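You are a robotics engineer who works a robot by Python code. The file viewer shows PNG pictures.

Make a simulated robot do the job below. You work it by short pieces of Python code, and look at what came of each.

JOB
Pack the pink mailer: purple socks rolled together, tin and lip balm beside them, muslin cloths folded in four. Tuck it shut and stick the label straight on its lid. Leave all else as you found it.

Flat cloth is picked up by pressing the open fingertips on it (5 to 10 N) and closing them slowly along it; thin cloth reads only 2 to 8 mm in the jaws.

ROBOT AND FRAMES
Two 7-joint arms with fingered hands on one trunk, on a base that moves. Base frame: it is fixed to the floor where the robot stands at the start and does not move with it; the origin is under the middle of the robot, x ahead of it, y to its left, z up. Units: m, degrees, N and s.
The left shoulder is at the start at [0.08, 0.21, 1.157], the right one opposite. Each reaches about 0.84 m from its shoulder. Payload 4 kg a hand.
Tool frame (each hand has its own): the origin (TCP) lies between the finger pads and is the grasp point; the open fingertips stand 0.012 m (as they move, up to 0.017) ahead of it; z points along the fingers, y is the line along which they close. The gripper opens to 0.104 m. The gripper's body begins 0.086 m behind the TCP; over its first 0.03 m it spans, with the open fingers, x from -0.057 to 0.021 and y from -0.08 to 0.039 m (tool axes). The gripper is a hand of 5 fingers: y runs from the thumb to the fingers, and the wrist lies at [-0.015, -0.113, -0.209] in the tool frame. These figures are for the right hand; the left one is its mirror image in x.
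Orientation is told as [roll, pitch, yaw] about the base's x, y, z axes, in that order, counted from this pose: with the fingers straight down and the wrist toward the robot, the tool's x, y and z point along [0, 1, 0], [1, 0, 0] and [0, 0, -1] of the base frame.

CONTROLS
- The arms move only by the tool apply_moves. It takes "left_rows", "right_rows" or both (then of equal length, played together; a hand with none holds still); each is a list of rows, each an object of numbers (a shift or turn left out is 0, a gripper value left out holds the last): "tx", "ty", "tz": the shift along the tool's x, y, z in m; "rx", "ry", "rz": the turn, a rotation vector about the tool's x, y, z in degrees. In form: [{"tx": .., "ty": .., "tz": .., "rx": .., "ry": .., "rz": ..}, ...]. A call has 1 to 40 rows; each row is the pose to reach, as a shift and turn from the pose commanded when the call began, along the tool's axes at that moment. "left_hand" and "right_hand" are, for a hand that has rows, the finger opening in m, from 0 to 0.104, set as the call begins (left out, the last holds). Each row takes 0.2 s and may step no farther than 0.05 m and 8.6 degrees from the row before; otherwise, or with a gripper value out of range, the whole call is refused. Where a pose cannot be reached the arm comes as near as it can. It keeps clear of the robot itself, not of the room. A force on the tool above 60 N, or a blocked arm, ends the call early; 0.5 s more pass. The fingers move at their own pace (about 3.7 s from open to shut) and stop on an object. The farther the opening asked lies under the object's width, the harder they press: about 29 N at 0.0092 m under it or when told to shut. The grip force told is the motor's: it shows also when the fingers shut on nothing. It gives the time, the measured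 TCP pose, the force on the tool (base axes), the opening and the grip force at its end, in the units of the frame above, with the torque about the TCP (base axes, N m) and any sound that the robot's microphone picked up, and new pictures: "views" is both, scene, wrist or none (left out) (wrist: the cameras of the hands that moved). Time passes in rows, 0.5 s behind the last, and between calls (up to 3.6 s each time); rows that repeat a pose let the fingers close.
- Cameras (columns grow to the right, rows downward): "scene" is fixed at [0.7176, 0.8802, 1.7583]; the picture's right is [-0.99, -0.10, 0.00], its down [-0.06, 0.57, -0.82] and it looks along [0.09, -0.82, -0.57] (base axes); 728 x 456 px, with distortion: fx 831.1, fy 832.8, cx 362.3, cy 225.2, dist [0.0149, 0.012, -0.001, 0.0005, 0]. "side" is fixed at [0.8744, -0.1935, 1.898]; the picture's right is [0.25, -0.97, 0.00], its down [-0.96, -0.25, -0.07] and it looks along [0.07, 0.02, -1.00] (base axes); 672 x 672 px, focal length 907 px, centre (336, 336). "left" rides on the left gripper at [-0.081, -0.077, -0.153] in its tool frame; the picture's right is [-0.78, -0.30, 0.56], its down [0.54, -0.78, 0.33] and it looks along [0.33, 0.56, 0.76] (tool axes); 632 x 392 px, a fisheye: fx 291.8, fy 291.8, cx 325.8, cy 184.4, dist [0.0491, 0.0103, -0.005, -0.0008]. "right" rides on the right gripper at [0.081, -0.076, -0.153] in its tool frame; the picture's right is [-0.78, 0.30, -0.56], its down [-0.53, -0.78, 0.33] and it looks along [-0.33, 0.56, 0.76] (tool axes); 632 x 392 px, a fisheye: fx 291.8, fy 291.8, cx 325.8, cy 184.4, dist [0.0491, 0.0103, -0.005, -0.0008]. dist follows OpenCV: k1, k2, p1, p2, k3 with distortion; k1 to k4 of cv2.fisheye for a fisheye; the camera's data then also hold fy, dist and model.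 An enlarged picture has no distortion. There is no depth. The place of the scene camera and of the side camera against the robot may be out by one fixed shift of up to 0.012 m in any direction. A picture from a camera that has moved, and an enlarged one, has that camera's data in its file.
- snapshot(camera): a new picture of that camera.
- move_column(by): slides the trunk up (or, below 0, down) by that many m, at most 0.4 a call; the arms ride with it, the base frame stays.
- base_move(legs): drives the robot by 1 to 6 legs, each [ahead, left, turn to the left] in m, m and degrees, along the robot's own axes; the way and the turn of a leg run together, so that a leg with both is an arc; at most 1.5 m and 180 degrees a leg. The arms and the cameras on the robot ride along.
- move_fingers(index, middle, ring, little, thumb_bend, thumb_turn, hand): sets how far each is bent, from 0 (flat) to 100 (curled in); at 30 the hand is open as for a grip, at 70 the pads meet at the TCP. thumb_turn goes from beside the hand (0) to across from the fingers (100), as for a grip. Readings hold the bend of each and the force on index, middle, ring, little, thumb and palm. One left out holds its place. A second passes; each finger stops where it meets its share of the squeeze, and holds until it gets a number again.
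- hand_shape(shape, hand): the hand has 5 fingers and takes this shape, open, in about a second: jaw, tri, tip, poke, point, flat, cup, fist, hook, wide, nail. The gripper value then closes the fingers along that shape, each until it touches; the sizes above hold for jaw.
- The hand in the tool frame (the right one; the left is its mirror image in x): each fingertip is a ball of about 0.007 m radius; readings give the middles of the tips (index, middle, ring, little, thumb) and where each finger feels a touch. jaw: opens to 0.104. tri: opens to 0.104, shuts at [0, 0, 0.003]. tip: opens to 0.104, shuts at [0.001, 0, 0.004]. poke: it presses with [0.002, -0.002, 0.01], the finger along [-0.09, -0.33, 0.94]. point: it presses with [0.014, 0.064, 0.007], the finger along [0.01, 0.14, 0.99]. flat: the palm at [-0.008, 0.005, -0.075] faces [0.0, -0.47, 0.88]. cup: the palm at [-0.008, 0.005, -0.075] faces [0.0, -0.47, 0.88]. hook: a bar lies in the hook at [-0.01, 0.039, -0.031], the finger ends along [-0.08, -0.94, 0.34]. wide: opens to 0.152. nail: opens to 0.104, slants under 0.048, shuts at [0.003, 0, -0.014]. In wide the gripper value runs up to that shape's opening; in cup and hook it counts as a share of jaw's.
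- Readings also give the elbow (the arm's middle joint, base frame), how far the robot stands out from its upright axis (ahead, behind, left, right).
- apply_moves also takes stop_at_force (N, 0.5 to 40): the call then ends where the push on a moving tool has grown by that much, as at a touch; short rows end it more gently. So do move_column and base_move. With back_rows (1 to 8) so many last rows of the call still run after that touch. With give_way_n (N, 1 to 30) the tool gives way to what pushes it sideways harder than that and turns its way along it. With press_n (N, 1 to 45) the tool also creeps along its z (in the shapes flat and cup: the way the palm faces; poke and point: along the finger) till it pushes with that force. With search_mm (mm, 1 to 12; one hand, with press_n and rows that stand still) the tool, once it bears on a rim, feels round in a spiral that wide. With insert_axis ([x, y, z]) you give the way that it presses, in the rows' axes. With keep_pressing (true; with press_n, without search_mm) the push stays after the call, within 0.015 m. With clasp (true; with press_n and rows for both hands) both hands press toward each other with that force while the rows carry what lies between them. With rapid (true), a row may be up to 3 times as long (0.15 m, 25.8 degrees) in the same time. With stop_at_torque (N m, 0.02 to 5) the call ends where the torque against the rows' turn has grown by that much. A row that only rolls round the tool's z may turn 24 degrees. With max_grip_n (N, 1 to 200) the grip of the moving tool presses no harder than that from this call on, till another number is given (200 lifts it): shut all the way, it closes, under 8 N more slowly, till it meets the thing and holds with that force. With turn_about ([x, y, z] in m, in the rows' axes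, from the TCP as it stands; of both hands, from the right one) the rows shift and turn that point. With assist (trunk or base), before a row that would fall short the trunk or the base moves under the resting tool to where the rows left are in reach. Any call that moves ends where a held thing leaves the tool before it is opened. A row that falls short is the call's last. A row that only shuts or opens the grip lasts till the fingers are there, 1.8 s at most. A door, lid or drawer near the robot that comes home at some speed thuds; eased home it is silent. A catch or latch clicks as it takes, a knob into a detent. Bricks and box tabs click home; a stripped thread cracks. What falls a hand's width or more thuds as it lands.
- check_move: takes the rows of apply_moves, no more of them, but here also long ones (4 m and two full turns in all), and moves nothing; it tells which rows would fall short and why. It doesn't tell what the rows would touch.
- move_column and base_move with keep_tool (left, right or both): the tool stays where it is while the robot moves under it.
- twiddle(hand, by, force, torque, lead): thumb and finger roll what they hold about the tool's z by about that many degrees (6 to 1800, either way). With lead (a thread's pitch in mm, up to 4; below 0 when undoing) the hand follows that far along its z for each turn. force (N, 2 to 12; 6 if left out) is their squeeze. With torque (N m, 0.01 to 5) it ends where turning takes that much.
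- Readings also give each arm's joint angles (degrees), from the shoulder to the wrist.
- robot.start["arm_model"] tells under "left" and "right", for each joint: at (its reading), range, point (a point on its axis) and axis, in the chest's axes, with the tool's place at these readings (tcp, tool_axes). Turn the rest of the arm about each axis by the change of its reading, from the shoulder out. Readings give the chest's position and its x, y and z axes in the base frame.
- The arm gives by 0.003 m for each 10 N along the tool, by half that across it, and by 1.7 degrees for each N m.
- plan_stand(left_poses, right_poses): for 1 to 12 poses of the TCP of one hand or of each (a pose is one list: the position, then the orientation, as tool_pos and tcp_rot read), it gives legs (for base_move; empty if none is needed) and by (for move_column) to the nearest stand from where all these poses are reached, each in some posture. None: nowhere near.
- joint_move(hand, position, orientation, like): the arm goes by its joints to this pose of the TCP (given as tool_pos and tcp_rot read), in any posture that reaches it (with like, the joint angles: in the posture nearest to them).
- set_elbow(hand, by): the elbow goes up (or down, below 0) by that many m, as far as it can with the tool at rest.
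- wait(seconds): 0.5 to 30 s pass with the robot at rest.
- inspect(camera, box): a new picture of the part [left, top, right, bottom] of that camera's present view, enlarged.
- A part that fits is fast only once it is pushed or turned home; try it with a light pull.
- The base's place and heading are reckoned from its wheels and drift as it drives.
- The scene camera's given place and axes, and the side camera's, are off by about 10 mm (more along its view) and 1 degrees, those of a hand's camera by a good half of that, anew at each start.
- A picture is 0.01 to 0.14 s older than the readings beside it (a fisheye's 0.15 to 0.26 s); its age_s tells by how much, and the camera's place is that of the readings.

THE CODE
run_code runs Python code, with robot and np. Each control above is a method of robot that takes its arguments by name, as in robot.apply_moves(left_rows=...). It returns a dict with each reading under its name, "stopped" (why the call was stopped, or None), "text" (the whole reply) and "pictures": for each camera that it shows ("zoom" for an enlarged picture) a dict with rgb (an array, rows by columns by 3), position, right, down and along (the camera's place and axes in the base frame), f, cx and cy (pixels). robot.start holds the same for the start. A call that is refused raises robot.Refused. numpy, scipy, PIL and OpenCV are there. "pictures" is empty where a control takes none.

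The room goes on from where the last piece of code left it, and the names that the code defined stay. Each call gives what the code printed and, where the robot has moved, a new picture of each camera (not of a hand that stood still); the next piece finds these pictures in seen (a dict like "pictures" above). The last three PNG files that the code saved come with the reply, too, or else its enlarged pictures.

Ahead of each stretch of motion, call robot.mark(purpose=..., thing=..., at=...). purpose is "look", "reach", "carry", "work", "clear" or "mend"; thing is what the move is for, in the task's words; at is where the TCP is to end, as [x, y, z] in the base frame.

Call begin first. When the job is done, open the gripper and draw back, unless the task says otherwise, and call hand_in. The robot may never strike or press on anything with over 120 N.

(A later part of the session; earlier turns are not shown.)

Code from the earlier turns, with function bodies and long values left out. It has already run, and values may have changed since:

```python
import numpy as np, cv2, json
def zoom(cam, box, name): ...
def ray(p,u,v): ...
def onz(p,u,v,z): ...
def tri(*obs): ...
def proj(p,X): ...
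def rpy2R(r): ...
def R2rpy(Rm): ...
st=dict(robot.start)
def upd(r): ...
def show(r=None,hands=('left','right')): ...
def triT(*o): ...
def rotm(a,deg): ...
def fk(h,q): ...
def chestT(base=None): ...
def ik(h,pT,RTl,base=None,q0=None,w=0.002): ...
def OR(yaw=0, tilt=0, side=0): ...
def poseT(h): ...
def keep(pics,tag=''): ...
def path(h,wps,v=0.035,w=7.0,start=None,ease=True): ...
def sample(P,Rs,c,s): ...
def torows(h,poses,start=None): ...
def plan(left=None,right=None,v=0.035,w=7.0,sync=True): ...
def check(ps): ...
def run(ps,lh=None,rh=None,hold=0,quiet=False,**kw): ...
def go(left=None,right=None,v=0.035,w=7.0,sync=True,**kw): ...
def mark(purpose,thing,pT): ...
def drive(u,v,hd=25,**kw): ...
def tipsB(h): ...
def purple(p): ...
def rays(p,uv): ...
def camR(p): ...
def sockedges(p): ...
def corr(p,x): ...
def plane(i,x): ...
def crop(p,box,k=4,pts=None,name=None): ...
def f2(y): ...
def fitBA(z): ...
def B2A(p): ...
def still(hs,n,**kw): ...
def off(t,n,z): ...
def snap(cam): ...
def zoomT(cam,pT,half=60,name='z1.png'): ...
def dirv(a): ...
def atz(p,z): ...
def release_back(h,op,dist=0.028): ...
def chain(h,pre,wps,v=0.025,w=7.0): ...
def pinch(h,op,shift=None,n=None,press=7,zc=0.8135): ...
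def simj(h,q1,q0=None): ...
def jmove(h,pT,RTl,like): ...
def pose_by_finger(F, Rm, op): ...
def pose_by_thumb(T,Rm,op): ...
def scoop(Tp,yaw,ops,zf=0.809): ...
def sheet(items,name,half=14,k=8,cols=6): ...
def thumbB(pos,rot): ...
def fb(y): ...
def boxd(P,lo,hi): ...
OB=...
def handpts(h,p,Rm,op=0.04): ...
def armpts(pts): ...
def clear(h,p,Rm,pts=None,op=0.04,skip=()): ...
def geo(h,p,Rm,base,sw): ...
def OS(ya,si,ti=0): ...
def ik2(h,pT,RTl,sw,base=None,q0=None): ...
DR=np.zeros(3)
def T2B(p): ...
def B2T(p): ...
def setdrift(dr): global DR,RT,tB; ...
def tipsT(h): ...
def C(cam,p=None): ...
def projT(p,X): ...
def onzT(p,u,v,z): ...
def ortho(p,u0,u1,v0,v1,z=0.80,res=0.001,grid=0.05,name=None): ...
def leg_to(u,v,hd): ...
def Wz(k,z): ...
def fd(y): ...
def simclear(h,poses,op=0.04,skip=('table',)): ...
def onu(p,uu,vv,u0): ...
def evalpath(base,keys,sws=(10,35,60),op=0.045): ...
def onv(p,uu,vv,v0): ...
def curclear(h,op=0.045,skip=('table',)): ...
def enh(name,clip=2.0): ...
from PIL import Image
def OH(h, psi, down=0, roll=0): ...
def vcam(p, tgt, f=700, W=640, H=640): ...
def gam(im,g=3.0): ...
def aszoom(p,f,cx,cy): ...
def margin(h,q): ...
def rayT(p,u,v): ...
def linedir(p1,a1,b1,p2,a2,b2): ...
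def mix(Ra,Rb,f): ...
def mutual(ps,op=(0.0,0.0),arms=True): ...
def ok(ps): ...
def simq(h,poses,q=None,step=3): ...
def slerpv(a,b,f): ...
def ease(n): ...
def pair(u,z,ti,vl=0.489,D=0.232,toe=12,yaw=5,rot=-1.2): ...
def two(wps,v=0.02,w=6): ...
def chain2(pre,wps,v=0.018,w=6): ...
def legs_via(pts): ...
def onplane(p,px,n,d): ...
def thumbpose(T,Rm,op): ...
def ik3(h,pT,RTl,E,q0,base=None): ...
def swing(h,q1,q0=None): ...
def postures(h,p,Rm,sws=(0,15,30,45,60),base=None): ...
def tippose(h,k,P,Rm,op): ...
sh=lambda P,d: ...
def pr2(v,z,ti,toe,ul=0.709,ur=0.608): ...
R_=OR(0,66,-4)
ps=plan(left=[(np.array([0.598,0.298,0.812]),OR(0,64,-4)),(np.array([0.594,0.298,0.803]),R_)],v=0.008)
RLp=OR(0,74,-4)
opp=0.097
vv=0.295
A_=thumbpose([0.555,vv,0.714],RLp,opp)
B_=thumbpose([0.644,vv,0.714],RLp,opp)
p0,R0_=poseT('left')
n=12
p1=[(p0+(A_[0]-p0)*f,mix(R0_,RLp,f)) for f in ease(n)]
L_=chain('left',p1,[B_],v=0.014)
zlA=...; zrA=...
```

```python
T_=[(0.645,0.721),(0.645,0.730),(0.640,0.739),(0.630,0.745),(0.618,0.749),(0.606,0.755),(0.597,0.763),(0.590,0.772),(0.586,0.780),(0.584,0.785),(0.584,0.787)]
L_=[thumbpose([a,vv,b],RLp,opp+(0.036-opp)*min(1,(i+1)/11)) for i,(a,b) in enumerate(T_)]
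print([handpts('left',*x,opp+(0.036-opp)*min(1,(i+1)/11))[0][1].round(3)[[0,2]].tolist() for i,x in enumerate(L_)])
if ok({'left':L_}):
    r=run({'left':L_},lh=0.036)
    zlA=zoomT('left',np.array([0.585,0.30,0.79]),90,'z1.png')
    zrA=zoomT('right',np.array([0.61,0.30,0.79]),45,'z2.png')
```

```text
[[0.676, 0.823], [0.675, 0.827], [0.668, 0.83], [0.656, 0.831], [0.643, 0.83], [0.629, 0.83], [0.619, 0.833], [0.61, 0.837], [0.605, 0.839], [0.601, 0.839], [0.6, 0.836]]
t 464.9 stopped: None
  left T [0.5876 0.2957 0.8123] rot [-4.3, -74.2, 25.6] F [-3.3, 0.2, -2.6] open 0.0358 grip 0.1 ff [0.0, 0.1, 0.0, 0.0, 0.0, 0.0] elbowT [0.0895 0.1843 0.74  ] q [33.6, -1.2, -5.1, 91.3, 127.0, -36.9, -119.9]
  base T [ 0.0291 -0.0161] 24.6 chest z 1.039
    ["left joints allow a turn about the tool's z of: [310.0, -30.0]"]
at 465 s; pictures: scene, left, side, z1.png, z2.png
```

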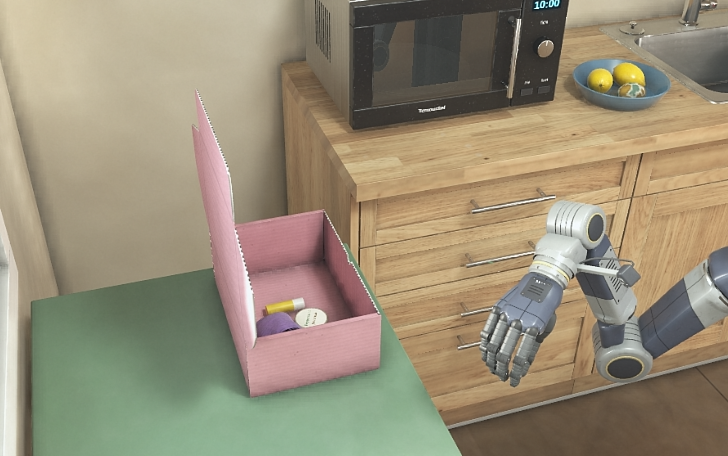

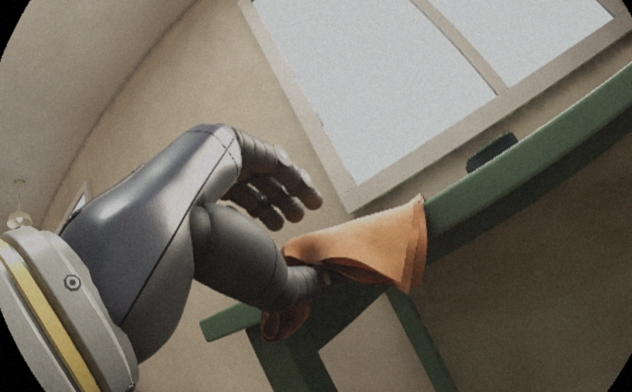

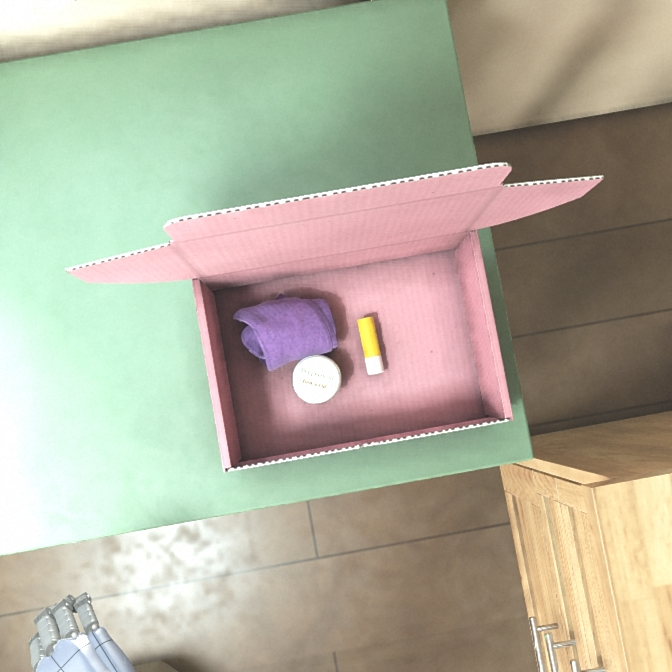

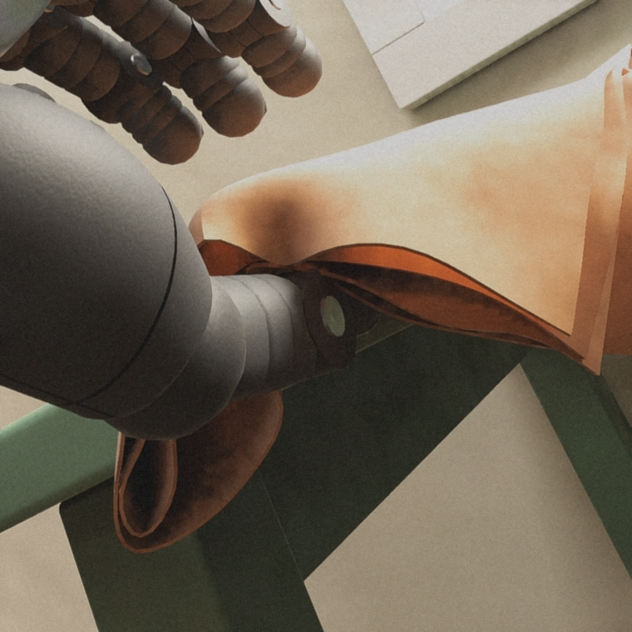

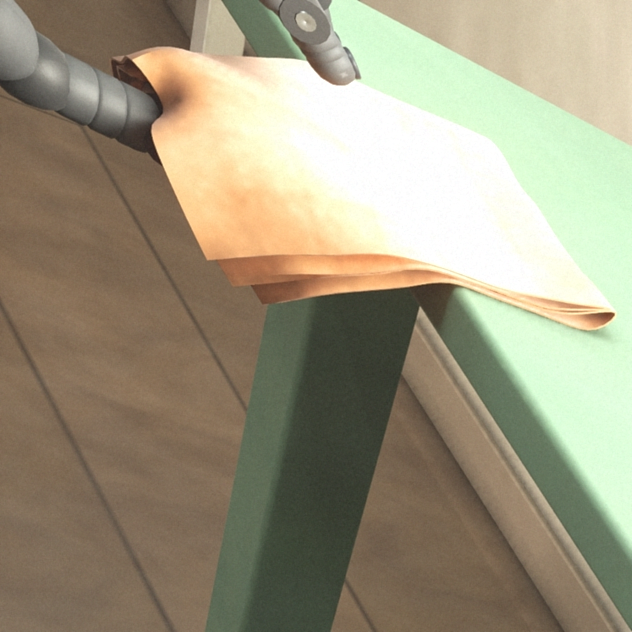

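```python
z=zoomT('left',tipsT('left')[4],40,'z1.png')
Image.fromarray(gam(cv2.GaussianBlur(z['rgb'],(0,0),1.2),0.45)).save('z1.png')
print(projT(z,tipsT('left')[4]))
z2=zoomT('right',tipsT('left')[4],22,'z2.png')
```

```text
[[318.0298 302.3623]]
at 465 s; pictures: z1.png, z2.png
```

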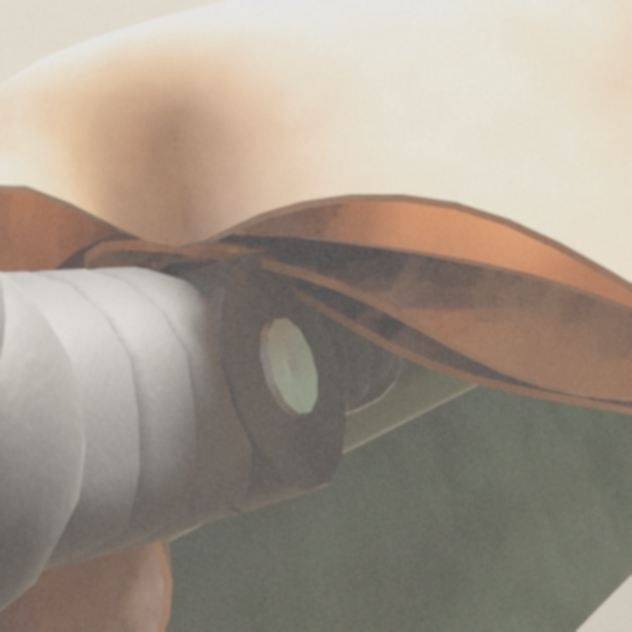

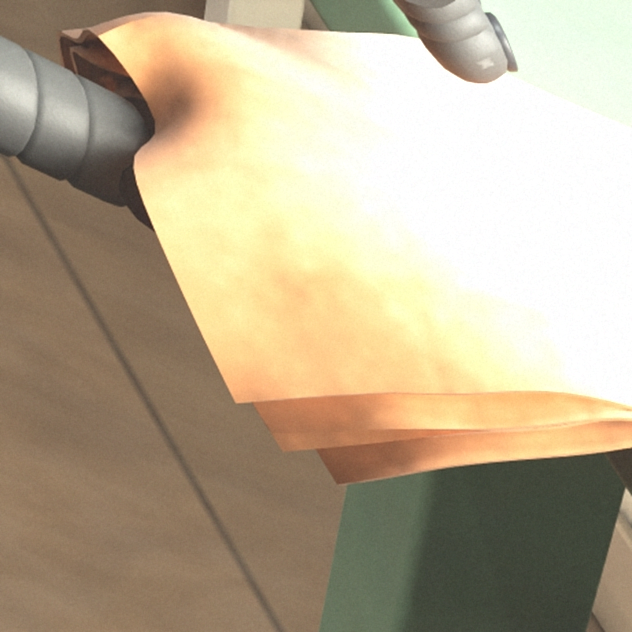

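```python
L_=[thumbpose([0.584,vv,0.787+0.006*min(1,(i+1)/6)],RLp,0.036*(1-min(1,(i+1)/6.5))) for i in range(7)]
if ok({'left':L_}):
    r=run({'left':L_},lh=0.0,hold=2,max_grip_n=14)
    z=zoomT('left',tipsT('left')[4],50,'z1.png')
    Image.fromarray(gam(cv2.GaussianBlur(z['rgb'],(0,0),1.0),0.5)).save('z1.png')
    z2=zoomT('right',tipsT('left')[4],35,'z2.png'); print(st['left_fingertips'])
```

```text
t 467.2 stopped: None
  left T [0.5834 0.2948 0.8012] rot [-3.5, -73.7, 24.5] F [-2.9, -0.4, -0.7] open 0.0 grip 14.2 ff [0.0, 0.1, 0.1, 0.1, 0.1, 0.0] elbowT [0.0864 0.1825 0.74  ] q [33.9, -1.9, -4.7, 90.2, 127.1, -38.7, -120.6]
  base T [ 0.0291 -0.0161] 24.6 chest z 1.0391
    ["left joints allow a turn about the tool's z of: [310.0, -30.0]"]
[[-0.0094, 0.0024, 0.0034], [0.0106, 0.0016, 0.0054], [0.0271, -0.0005, 0.0014], [0.0425, 0.0011, -0.0125], [0.0009, -0.0101, 0.0039]]
at 468 s; pictures: scene, left, side, z1.png, z2.png
```

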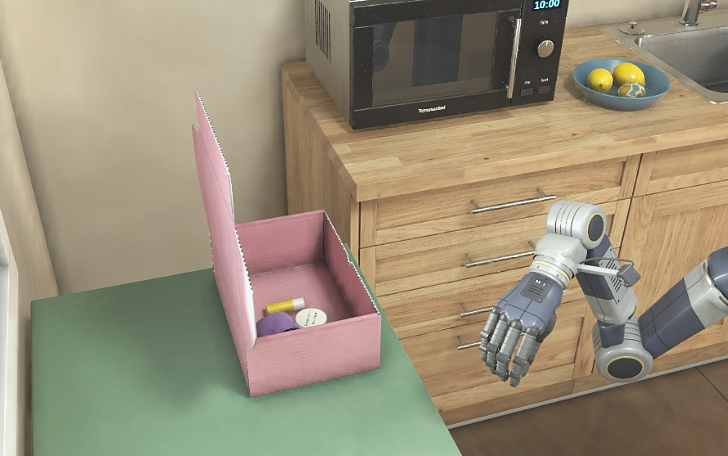

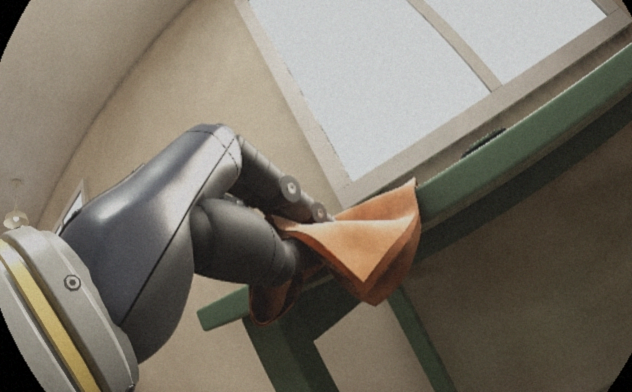

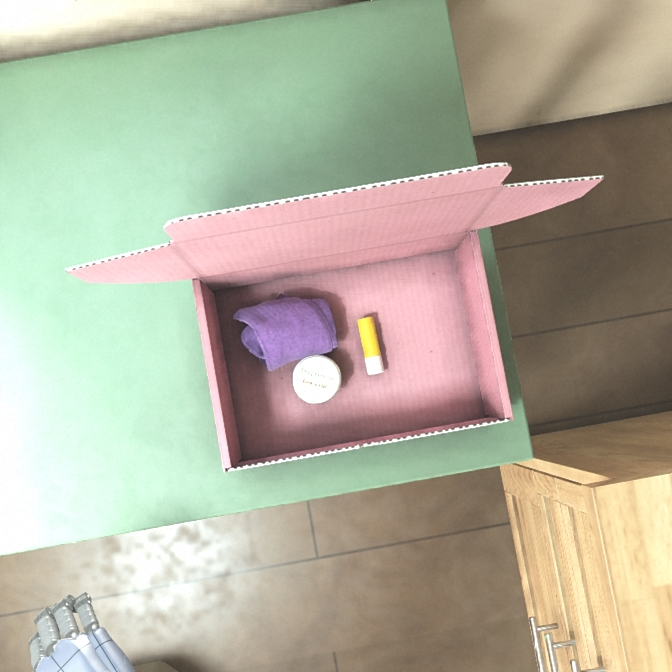

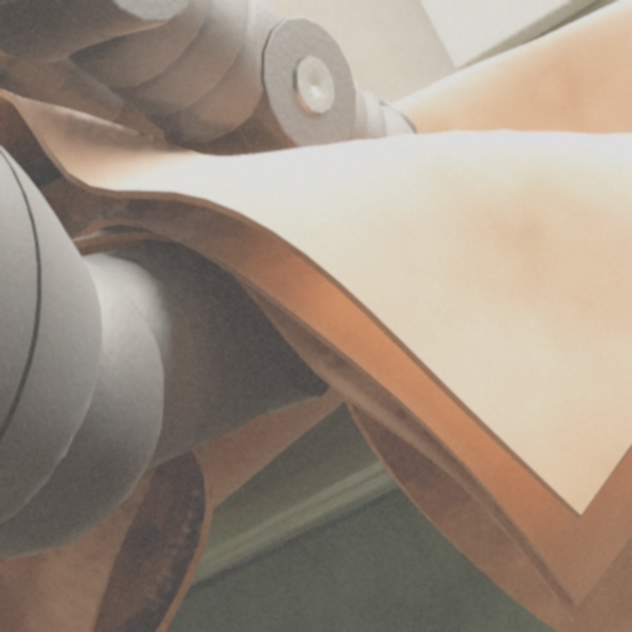

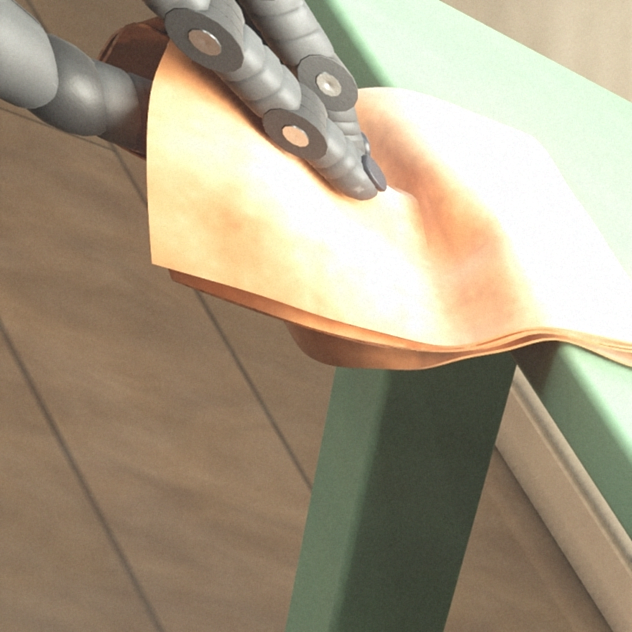

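```python
import inspect as _i
print(st); print(OB); print(DR)
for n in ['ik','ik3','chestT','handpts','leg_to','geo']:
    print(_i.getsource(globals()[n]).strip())
pl=snap('left'); pr=snap('right'); ps_=snap('side'); pc=snap('scene')
Image.fromarray(np.vstack([pl['rgb'],gam(pr['rgb'],2)])).save('a.png'); Image.fromarray(ps_['rgb']).save('b.png'); Image.fromarray(pc['rgb']).save('c.png')
```

```text
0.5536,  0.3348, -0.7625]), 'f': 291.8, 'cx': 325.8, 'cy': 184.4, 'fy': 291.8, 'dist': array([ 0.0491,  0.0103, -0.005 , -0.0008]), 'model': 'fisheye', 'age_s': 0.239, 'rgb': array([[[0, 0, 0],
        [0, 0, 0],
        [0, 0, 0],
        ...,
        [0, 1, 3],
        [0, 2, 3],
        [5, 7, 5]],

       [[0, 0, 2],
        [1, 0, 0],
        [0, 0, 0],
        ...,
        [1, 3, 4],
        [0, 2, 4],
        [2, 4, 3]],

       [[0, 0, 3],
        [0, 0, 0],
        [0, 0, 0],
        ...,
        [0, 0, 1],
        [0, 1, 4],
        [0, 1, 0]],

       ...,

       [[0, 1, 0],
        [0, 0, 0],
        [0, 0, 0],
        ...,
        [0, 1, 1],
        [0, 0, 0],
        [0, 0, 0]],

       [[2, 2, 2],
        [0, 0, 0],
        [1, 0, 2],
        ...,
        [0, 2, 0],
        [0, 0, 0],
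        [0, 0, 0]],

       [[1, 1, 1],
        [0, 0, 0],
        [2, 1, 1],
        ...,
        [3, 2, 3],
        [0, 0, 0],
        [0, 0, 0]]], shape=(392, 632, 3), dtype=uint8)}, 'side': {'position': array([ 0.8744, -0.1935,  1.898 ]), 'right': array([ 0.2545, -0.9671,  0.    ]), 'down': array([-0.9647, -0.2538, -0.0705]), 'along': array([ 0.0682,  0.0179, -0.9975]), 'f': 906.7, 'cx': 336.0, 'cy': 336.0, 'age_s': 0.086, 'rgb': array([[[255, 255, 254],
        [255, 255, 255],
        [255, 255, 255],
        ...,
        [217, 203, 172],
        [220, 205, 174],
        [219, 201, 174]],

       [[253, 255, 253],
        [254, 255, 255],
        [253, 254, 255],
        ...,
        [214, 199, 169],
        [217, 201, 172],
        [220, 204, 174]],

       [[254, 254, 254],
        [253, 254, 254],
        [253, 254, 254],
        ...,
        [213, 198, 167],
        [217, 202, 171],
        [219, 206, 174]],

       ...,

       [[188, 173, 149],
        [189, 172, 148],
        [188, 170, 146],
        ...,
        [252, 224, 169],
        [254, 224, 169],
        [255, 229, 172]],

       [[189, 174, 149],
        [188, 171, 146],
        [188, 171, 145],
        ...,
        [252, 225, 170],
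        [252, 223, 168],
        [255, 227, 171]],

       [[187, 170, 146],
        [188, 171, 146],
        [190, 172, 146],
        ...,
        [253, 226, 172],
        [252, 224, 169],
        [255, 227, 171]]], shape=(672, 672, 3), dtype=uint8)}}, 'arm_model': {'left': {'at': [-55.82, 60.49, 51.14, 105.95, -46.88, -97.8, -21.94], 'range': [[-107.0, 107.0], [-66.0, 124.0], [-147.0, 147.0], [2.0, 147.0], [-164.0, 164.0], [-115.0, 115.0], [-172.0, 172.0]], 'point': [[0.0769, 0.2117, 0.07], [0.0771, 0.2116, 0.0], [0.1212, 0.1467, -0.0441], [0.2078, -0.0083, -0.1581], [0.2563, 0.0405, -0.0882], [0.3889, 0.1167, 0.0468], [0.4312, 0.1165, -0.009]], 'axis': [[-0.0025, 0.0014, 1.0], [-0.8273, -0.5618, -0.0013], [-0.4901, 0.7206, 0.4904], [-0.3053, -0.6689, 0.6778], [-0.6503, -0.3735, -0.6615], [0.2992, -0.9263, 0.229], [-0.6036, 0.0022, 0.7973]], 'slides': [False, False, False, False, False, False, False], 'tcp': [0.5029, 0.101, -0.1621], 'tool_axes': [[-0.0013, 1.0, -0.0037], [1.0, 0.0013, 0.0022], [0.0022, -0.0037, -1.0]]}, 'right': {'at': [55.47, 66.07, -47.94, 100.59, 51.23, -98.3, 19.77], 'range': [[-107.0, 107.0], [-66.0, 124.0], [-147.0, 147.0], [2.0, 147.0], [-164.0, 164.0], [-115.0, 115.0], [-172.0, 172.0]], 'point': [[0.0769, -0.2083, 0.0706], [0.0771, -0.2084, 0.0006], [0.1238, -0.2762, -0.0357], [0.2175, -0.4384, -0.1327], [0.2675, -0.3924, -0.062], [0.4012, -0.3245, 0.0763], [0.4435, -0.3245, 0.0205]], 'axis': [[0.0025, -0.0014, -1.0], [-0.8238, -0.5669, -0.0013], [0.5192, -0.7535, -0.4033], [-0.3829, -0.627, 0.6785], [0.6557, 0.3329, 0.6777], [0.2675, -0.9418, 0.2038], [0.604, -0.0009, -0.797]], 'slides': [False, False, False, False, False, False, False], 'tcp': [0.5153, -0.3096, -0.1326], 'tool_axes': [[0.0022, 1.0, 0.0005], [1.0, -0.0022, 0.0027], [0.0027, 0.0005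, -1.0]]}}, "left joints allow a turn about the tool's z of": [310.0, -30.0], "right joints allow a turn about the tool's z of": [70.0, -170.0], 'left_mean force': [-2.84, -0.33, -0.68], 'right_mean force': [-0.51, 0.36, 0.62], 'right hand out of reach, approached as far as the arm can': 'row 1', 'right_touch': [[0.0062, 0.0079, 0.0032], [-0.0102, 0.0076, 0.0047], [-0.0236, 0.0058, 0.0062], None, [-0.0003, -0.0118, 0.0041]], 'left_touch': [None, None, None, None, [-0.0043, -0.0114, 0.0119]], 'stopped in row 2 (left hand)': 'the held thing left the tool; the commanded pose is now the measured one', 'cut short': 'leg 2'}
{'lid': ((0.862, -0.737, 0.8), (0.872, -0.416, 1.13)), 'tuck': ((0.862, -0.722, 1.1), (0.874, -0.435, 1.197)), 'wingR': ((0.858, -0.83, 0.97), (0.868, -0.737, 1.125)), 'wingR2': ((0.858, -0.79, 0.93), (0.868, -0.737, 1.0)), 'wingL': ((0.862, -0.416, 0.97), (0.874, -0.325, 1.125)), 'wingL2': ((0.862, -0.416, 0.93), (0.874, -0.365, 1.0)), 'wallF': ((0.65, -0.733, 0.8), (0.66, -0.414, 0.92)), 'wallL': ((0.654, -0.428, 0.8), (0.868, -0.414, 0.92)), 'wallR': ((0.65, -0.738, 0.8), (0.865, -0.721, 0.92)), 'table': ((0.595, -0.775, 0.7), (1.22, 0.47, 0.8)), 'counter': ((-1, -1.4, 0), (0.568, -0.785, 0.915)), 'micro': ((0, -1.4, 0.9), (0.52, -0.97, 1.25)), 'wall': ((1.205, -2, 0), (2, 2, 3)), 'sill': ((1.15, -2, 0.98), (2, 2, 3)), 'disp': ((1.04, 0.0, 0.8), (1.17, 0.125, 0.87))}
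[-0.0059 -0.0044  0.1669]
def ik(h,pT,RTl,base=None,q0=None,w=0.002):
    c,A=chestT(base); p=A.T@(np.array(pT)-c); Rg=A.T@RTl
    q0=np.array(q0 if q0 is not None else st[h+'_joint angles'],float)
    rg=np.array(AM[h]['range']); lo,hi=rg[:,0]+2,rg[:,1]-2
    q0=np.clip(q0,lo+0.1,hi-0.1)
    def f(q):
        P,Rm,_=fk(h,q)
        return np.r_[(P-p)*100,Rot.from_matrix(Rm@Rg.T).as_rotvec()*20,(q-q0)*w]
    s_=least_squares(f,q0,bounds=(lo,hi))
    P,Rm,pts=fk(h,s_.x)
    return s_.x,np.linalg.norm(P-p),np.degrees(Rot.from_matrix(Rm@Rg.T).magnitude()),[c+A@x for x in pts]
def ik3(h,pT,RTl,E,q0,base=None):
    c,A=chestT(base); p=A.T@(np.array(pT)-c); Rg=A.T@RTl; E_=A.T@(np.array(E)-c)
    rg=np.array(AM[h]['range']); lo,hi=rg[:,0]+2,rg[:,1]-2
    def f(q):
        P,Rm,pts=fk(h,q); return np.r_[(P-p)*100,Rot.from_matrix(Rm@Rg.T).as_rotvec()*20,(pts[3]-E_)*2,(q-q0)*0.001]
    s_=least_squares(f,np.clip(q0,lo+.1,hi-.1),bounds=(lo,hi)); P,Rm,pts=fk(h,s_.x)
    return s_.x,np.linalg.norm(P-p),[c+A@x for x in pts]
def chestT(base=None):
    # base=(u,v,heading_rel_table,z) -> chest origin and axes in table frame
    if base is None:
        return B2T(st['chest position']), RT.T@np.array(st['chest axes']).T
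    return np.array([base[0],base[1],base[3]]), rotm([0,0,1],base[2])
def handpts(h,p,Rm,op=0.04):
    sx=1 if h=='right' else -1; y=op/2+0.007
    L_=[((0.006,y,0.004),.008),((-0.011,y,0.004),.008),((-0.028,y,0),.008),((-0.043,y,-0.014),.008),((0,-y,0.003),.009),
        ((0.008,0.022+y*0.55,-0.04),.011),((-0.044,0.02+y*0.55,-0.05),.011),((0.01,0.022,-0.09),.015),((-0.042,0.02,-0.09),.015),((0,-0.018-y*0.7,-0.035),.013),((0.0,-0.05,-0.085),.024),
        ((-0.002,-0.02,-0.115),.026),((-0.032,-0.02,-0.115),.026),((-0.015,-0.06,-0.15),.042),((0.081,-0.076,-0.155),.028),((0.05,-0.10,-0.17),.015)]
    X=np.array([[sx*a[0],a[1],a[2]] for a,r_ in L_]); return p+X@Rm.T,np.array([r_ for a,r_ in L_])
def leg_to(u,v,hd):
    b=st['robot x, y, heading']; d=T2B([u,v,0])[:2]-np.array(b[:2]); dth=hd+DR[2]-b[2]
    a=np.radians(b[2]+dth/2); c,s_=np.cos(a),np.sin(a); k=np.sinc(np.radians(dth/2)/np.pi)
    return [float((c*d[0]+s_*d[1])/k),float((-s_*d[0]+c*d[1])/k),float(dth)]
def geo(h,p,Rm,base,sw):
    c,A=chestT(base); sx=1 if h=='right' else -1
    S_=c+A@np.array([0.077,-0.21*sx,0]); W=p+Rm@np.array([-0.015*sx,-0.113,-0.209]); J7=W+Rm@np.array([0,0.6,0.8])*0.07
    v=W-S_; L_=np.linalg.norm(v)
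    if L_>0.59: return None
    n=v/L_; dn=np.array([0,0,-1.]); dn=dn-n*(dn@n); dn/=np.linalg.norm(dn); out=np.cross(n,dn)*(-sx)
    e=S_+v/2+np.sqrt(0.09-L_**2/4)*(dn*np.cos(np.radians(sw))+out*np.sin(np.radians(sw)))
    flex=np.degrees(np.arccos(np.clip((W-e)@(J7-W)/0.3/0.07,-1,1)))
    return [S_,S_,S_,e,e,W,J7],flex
at 468 s; pictures: a.png, b.png, c.png
```

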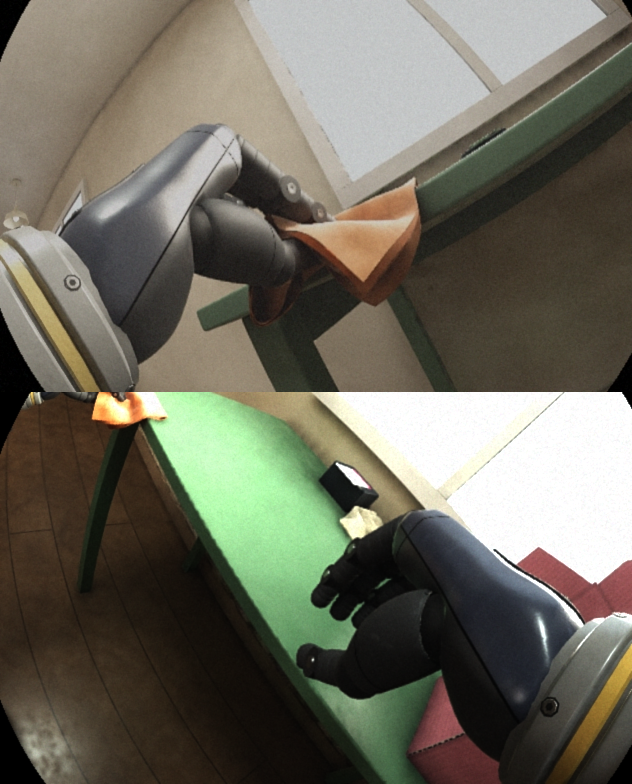

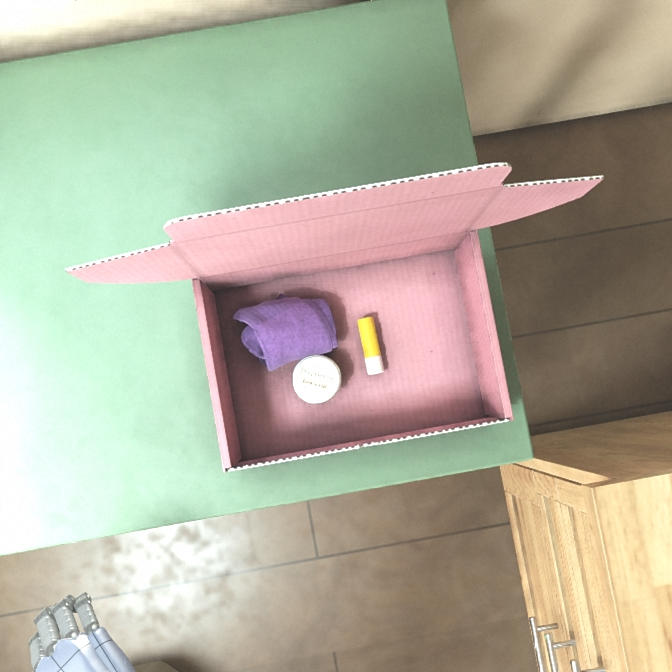

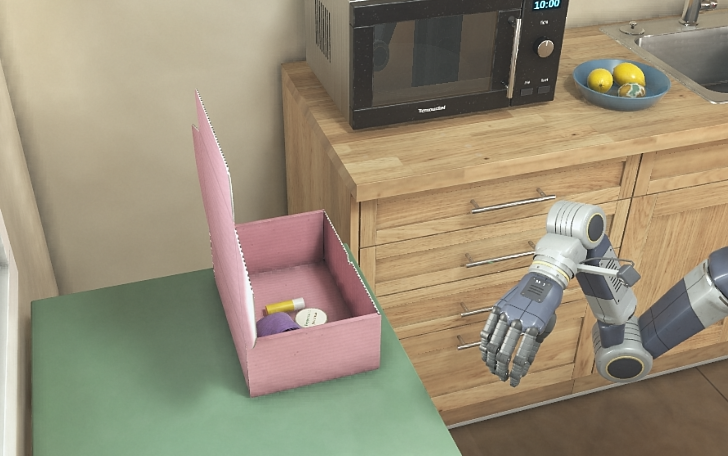

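```python
show()
p0,R_=poseT('left')
ps=plan(left=[((0.590,0.295,0.822),OR(0,66,-3)),((0.612,0.295,0.852),OR(0,52,-2)),((0.635,0.295,0.878),OR(0,38,0))],v=0.014,w=5)
print(len(ps['left']),simq('left',ps['left']))
if ok(ps):
    mark('carry','orange muslin cloth',(0.635,0.295,0.878))
    run(ps)
    pl=snap('left'); 
    z1=zoomT('right',(0.64,0.29,0.84),60,'z1.png'); Image.fromarray(gam(z1['rgb'],2.2)).save('z1.png')
    z2=zoomT('left',(0.64,0.29,0.85),110,'z2.png')
```

```text
t 467.2 stopped: None
  left T [0.5834 0.2948 0.8012] rot [-3.5, -73.7, 24.5] F [-2.9, -0.4, -0.7] open 0.0 grip 14.2 ff [0.0, 0.1, 0.1, 0.1, 0.1, 0.0] elbowT [0.0864 0.1825 0.74  ] q [33.9, -1.9, -4.7, 90.2, 127.1, -38.7, -120.6]
  right T [ 0.5288 -0.2291  0.9205] rot [-0.1, -21.9, 60.1] F [-0.5, 0.3, 0.6] open 0.0223 grip 0.0 ff [0.0, 0.1, 0.0, 0.1, 0.1, 0.0] elbowT [ 0.2568 -0.3297  0.801 ] q [33.6, 41.5, -12.6, 111.3, 54.7, -98.8, -20.3]
  base T [ 0.0291 -0.0161] 24.6 chest z 1.0391
9 [[33, -2, -5, 93, 121, -35, -115], [31, 4, -6, 104, 67, -30, -59], [26, 18, -4, 107, 31, -48, -24], [24, 26, -4, 106, 23, -59, -16]]
t 469.8 stopped: None
  left T [0.6349 0.2951 0.8782] rot [0.0, -38.2, 25.1] F [-1.7, 0.5, -1.3] open 0.0 grip 14.1 ff [0.0, 0.1, 0.0, 0.0, 0.0, 0.1] elbowT [0.2096 0.2517 0.761 ] q [28.3, 25.4, -8.6, 106.1, 23.9, -57.9, -14.7]
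  base T [ 0.0291 -0.0161] 24.6 chest z 1.0403
    ["left joints allow a turn about the tool's z of: [200.0, -230.0]"]
at 470 s; pictures: scene, left, side, z1.png, z2.png
```

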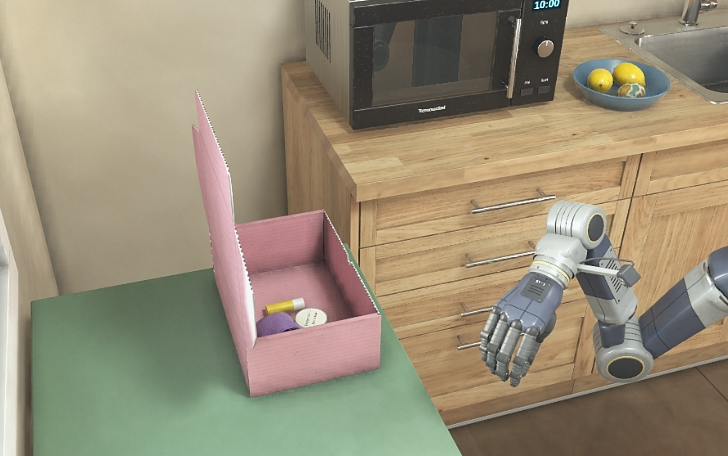

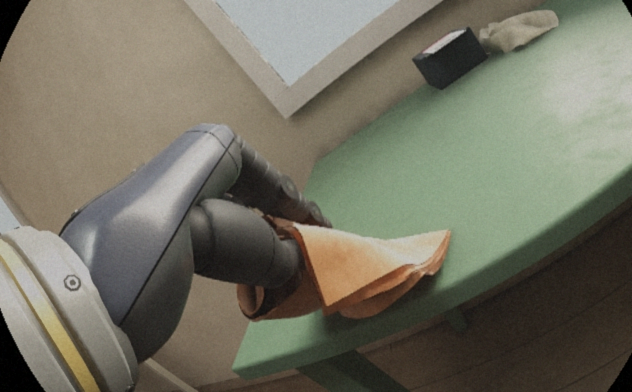

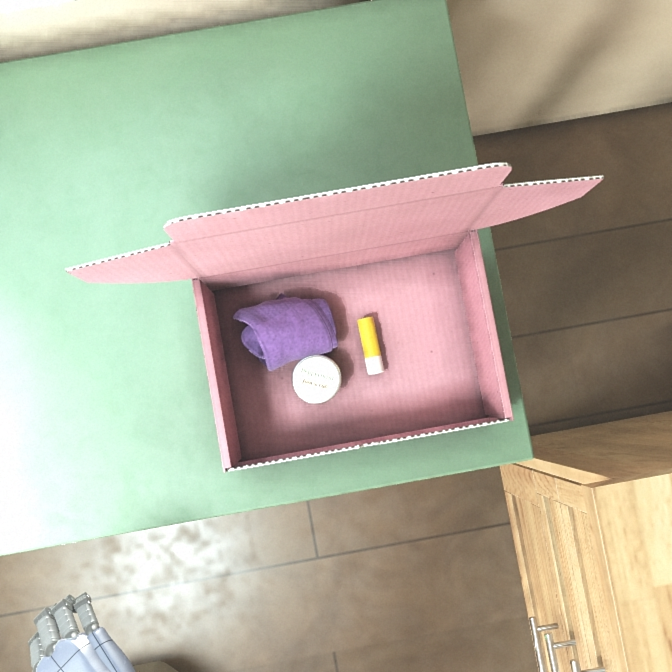

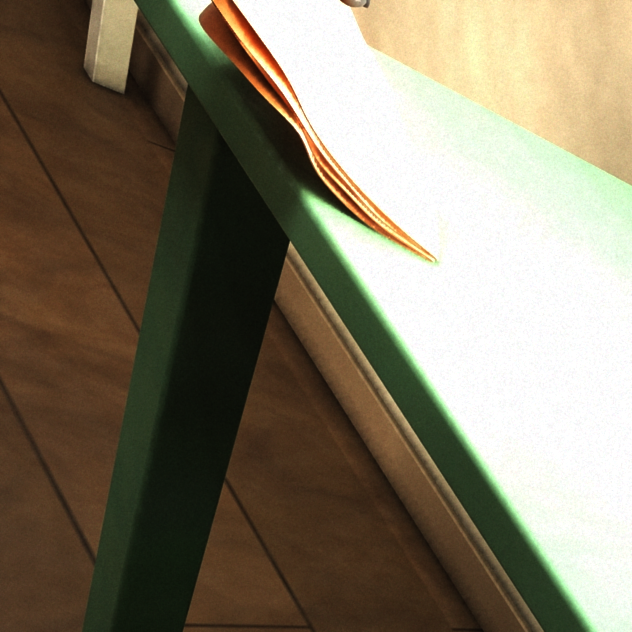

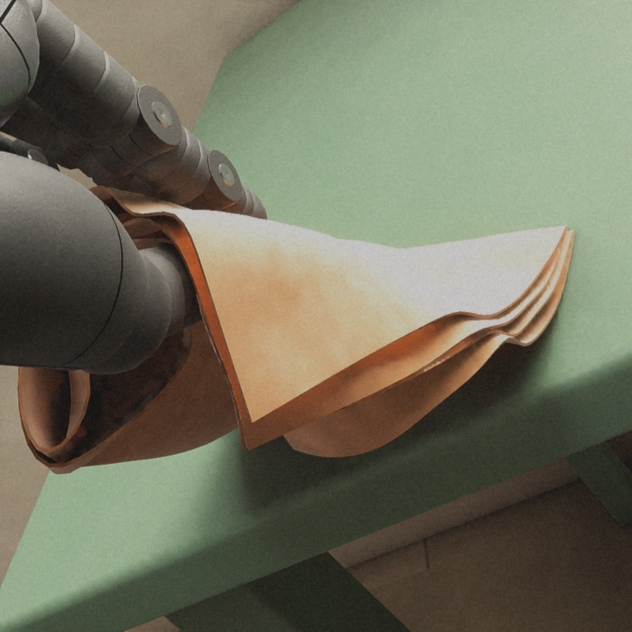

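```python
z=zoom('left',[230,205,370,335],'z1.png'); enh('z1.png',3.0)
```

```text
at 470 s; pictures: z1.png
```

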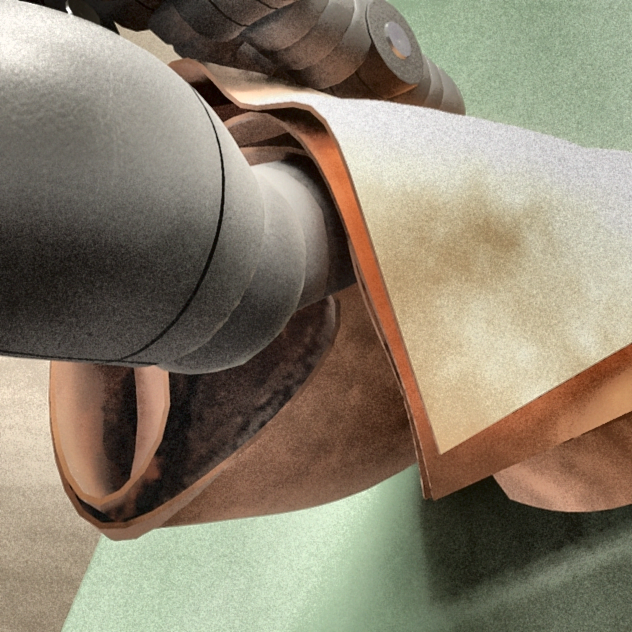

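```python
ps=plan(left=[((0.650,0.295,0.905),OR(0,27,0)),((0.660,0.295,0.95),OR(0,12,0))],v=0.016,w=5)
print(len(ps['left']),simq('left',ps['left']))
if ok(ps):
    mark('carry','orange muslin cloth',(0.66,0.295,0.95))
    run(ps)
    pl=snap('left'); 
    z1=zoomT('right',(0.66,0.29,0.87),60,'z1.png'); Image.fromarray(gam(z1['rgb'],2.2)).save('z1.png')
    z2=zoomT('left',(0.66,0.29,0.90),110,'z2.png')
```

```text
7 [[28, 29, -9, 105, 22, -61, -13], [25, 46, -10, 96, 19, -82, -6], [24, 61, -10, 84, 19, -95, -3], [24, 61, -10, 84, 19, -95, -3]]
t 471.9 stopped: None
  left T [0.6595 0.2957 0.9506] rot [0.0, -12.0, 25.5] F [-1.9, 0.5, 0.4] open 0.0 grip 14.1 ff [0.0, 0.0, 0.1, 0.0, 0.1, 0.0] elbowT [0.3439 0.3002 0.877 ] q [23.9, 60.9, -10.1, 85.0, 19.3, -95.5, -3.0]
  base T [ 0.0291 -0.0161] 24.6 chest z 1.0404
    ["left joints allow a turn about the tool's z of: [100.0, -130.0]"]
at 476 s; pictures: scene, left, side, z1.png, z2.png
```

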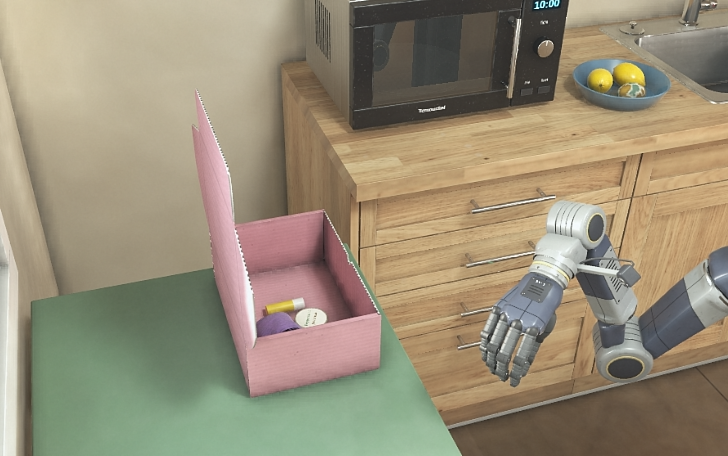

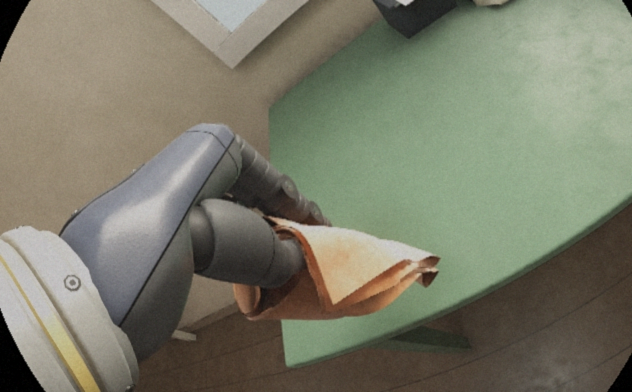

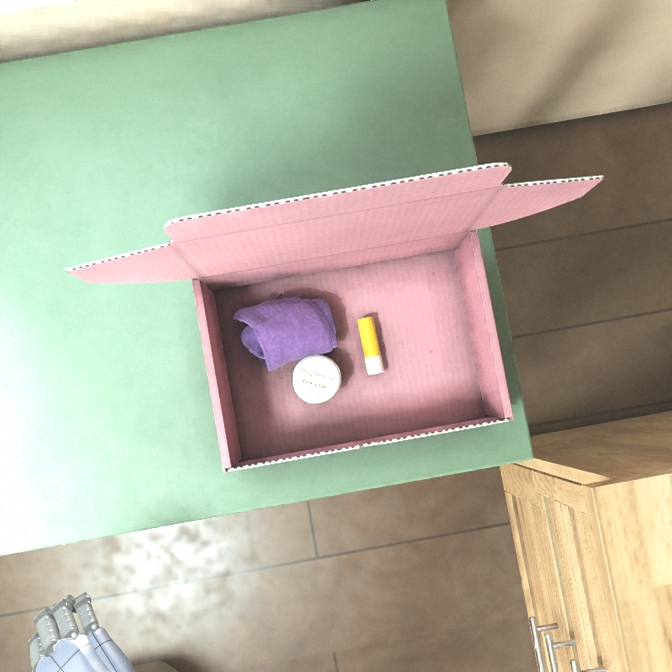

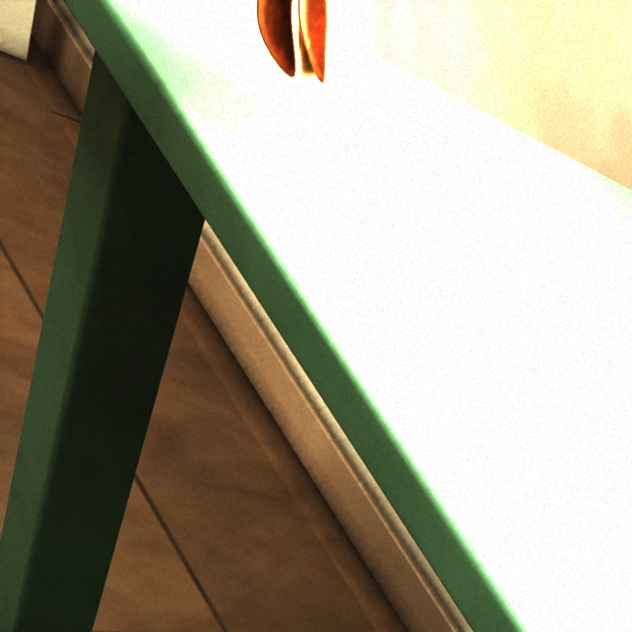

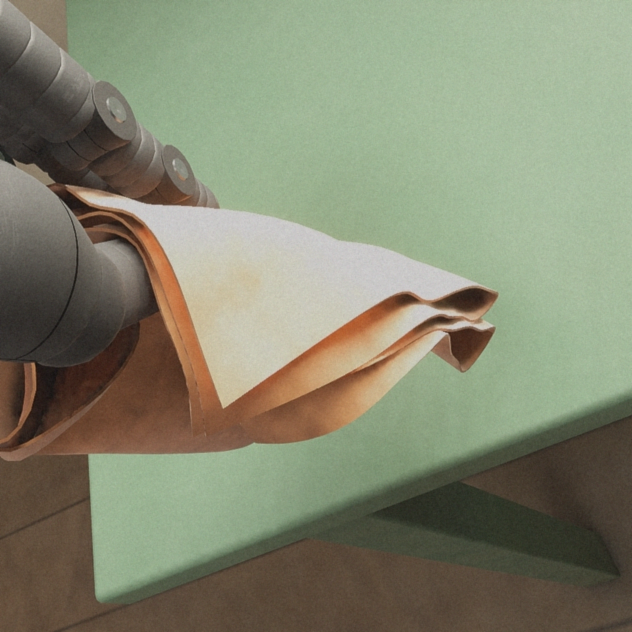

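```python
def simb(h,poses,base,q=None,n=6):
    q=np.array(st[h+'_joint angles'] if q is None else q,float); out=[]
    for p,Rm in poses:
        q,e,er,pts=ik(h,p,Rm,base=base,q0=q); out.append((q.round(0).astype(int).tolist(),round(e,3),int(margin(h,q)),clear(h,np.array(p),Rm,pts,0.0,('table',)),np.round(pts[3],2).tolist()))
    return out
def relpose(h,base):
    p,Rm=poseT(h); c,A=chestT(); c2,A2=chestT(base); return c2+A2@A.T@(p-c),A2@A.T@Rm
def interp(a,b,n): return [(np.array(a[0])*(1-f)+np.array(b[0])*f,mix(a[1],b[1],f)) for f in np.linspace(0,1,n+1)[1:]]
V0=[((0.70,-0.648,1.09),OR(0,10)),((0.70,-0.648,0.93),OR(0,5)),((0.775,-0.648,0.855),OR(0,-15))]
V1=[((0.745,-0.585,1.09),OR(-90,10)),((0.745,-0.585,0.94),OR(-90,5)),((0.745,-0.66,0.86),OR(-90,-15))]
for base in [(0.38,-0.30,-40,1.24),(0.33,-0.42,0,1.24),(0.30,-0.40,-20,1.24),(0.40,-0.36,-25,1.24)]:
    for nm,V in(('yaw0',V0),('yaw-90',V1)):
        a=relpose('left',base); seq=interp(a,V[0],8)+interp(V[0],V[1],3)+interp(V[1],V[2],3)
        o=simb('left',seq,base); print(base,nm)
        for k in(7,10,13): print('    ',o[k])
```

```text
(0.38, -0.3, -40, 1.24) yaw0
     ([-62, 57, 14, 76, -68, -113, 54], np.float64(0.0), 2, (0.131, 'wallF', 43), [0.52, -0.42, 1.06])
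     ([-64, 41, 21, 73, -57, -101, 70], np.float64(0.0), 14, (0.025, 'wallF', 4), [0.53, -0.36, 1.0])
     ([-49, 44, 32, 62, -41, -89, 59], np.float64(0.0), 25, (0.027, 'lid', 7), [0.57, -0.38, 1.01])
(0.38, -0.3, -40, 1.24) yaw-90
     ([4, 44, -21, 110, 38, -102, -7], np.float64(0.0), 12, (0.057, 'tuck', 42), [0.74, -0.3, 1.01])
     ([6, 23, -27, 104, 28, -85, -21], np.float64(0.0), 30, (0.044, 'tuck', 44), [0.66, -0.24, 0.96])
     ([-9, 42, -30, 67, 25, -82, -12], np.float64(0.0), 33, (0.012, 'wallR', 7), [0.7, -0.32, 1.0])
(0.33, -0.42, 0, 1.24) yaw0
     ([-34, 86, -77, 75, 34, -112, 94], np.float64(0.0), 3, (0.132, 'tuck', 5), [0.66, -0.36, 1.21])
     ([-33, 69, -85, 70, 28, -97, 101], np.float64(0.0), 18, (0.025, 'wallF', 4), [0.65, -0.34, 1.13])
     ([-33, 67, -76, 41, 43, -76, 77], np.float64(0.0), 38, (0.027, 'lid', 7), [0.65, -0.34, 1.12])
(0.33, -0.42, 0, 1.24) yaw-90
     ([-17, 56, -25, 83, 55, -93, -27], np.float64(0.0), 22, (0.057, 'tuck', 42), [0.64, -0.27, 1.06])
     ([-16, 41, -30, 78, 48, -81, -38], np.float64(0.0), 34, (0.044, 'tuck', 44), [0.59, -0.25, 1.0])
     ([-36, 58, -36, 40, 42, -73, -33], np.float64(0.0), 37, (0.012, 'wallR', 7), [0.61, -0.34, 1.07])
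(0.3, -0.4, -20, 1.24) yaw0
     ([-53, 53, -3, 84, -47, -113, 47], np.float64(0.0), 2, (0.125, 'wallF', 43), [0.51, -0.45, 1.04])
     ([-53, 36, 0, 79, -40, -98, 61], np.float64(0.0), 17, (0.025, 'wallF', 4), [0.49, -0.38, 0.99])
     ([-41, 45, 10, 55, -25, -86, 51], np.float64(0.0), 28, (0.027, 'lid', 7), [0.54, -0.4, 1.02])
(0.3, -0.4, -20, 1.24) yaw-90
     ([0, 50, -19, 94, 51, -99, -24], np.float64(0.0), 15, (0.057, 'tuck', 42), [0.65, -0.3, 1.03])
     ([2, 33, -25, 89, 43, -86, -37], np.float64(0.0), 29, (0.044, 'tuck', 44), [0.59, -0.27, 0.98])
     ([-16, 48, -31, 55, 34, -79, -29], np.float64(0.0), 35, (0.012, 'wallR', 7), [0.62, -0.34, 1.03])
(0.4, -0.36, -25, 1.24) yaw0
     ([-75, 56, 14, 80, -67, -113, 51], np.float64(0.0), 2, (0.13, 'wallF', 43), [0.52, -0.43, 1.05])
     ([-77, 39, 21, 77, -56, -100, 67], np.float64(0.0), 14, (0.025, 'wallF', 4), [0.52, -0.37, 0.99])
     ([-62, 42, 32, 65, -40, -90, 56], np.float64(0.0), 25, (0.027, 'lid', 7), [0.56, -0.39, 1.01])
(0.4, -0.36, -25, 1.24) yaw-90
     ([-5, 45, -24, 110, 43, -101, -8], np.float64(0.0), 13, (0.057, 'tuck', 42), [0.74, -0.29, 1.01])
     ([-1, 23, -31, 104, 32, -85, -22], np.float64(0.0), 30, (0.044, 'tuck', 44), [0.66, -0.24, 0.96])
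     ([-19, 42, -35, 68, 28, -82, -13], np.float64(0.0), 33, (0.012, 'wallR', 7), [0.7, -0.32, 1.01])
at 476 s; pictures: none, as the robot has not moved
```

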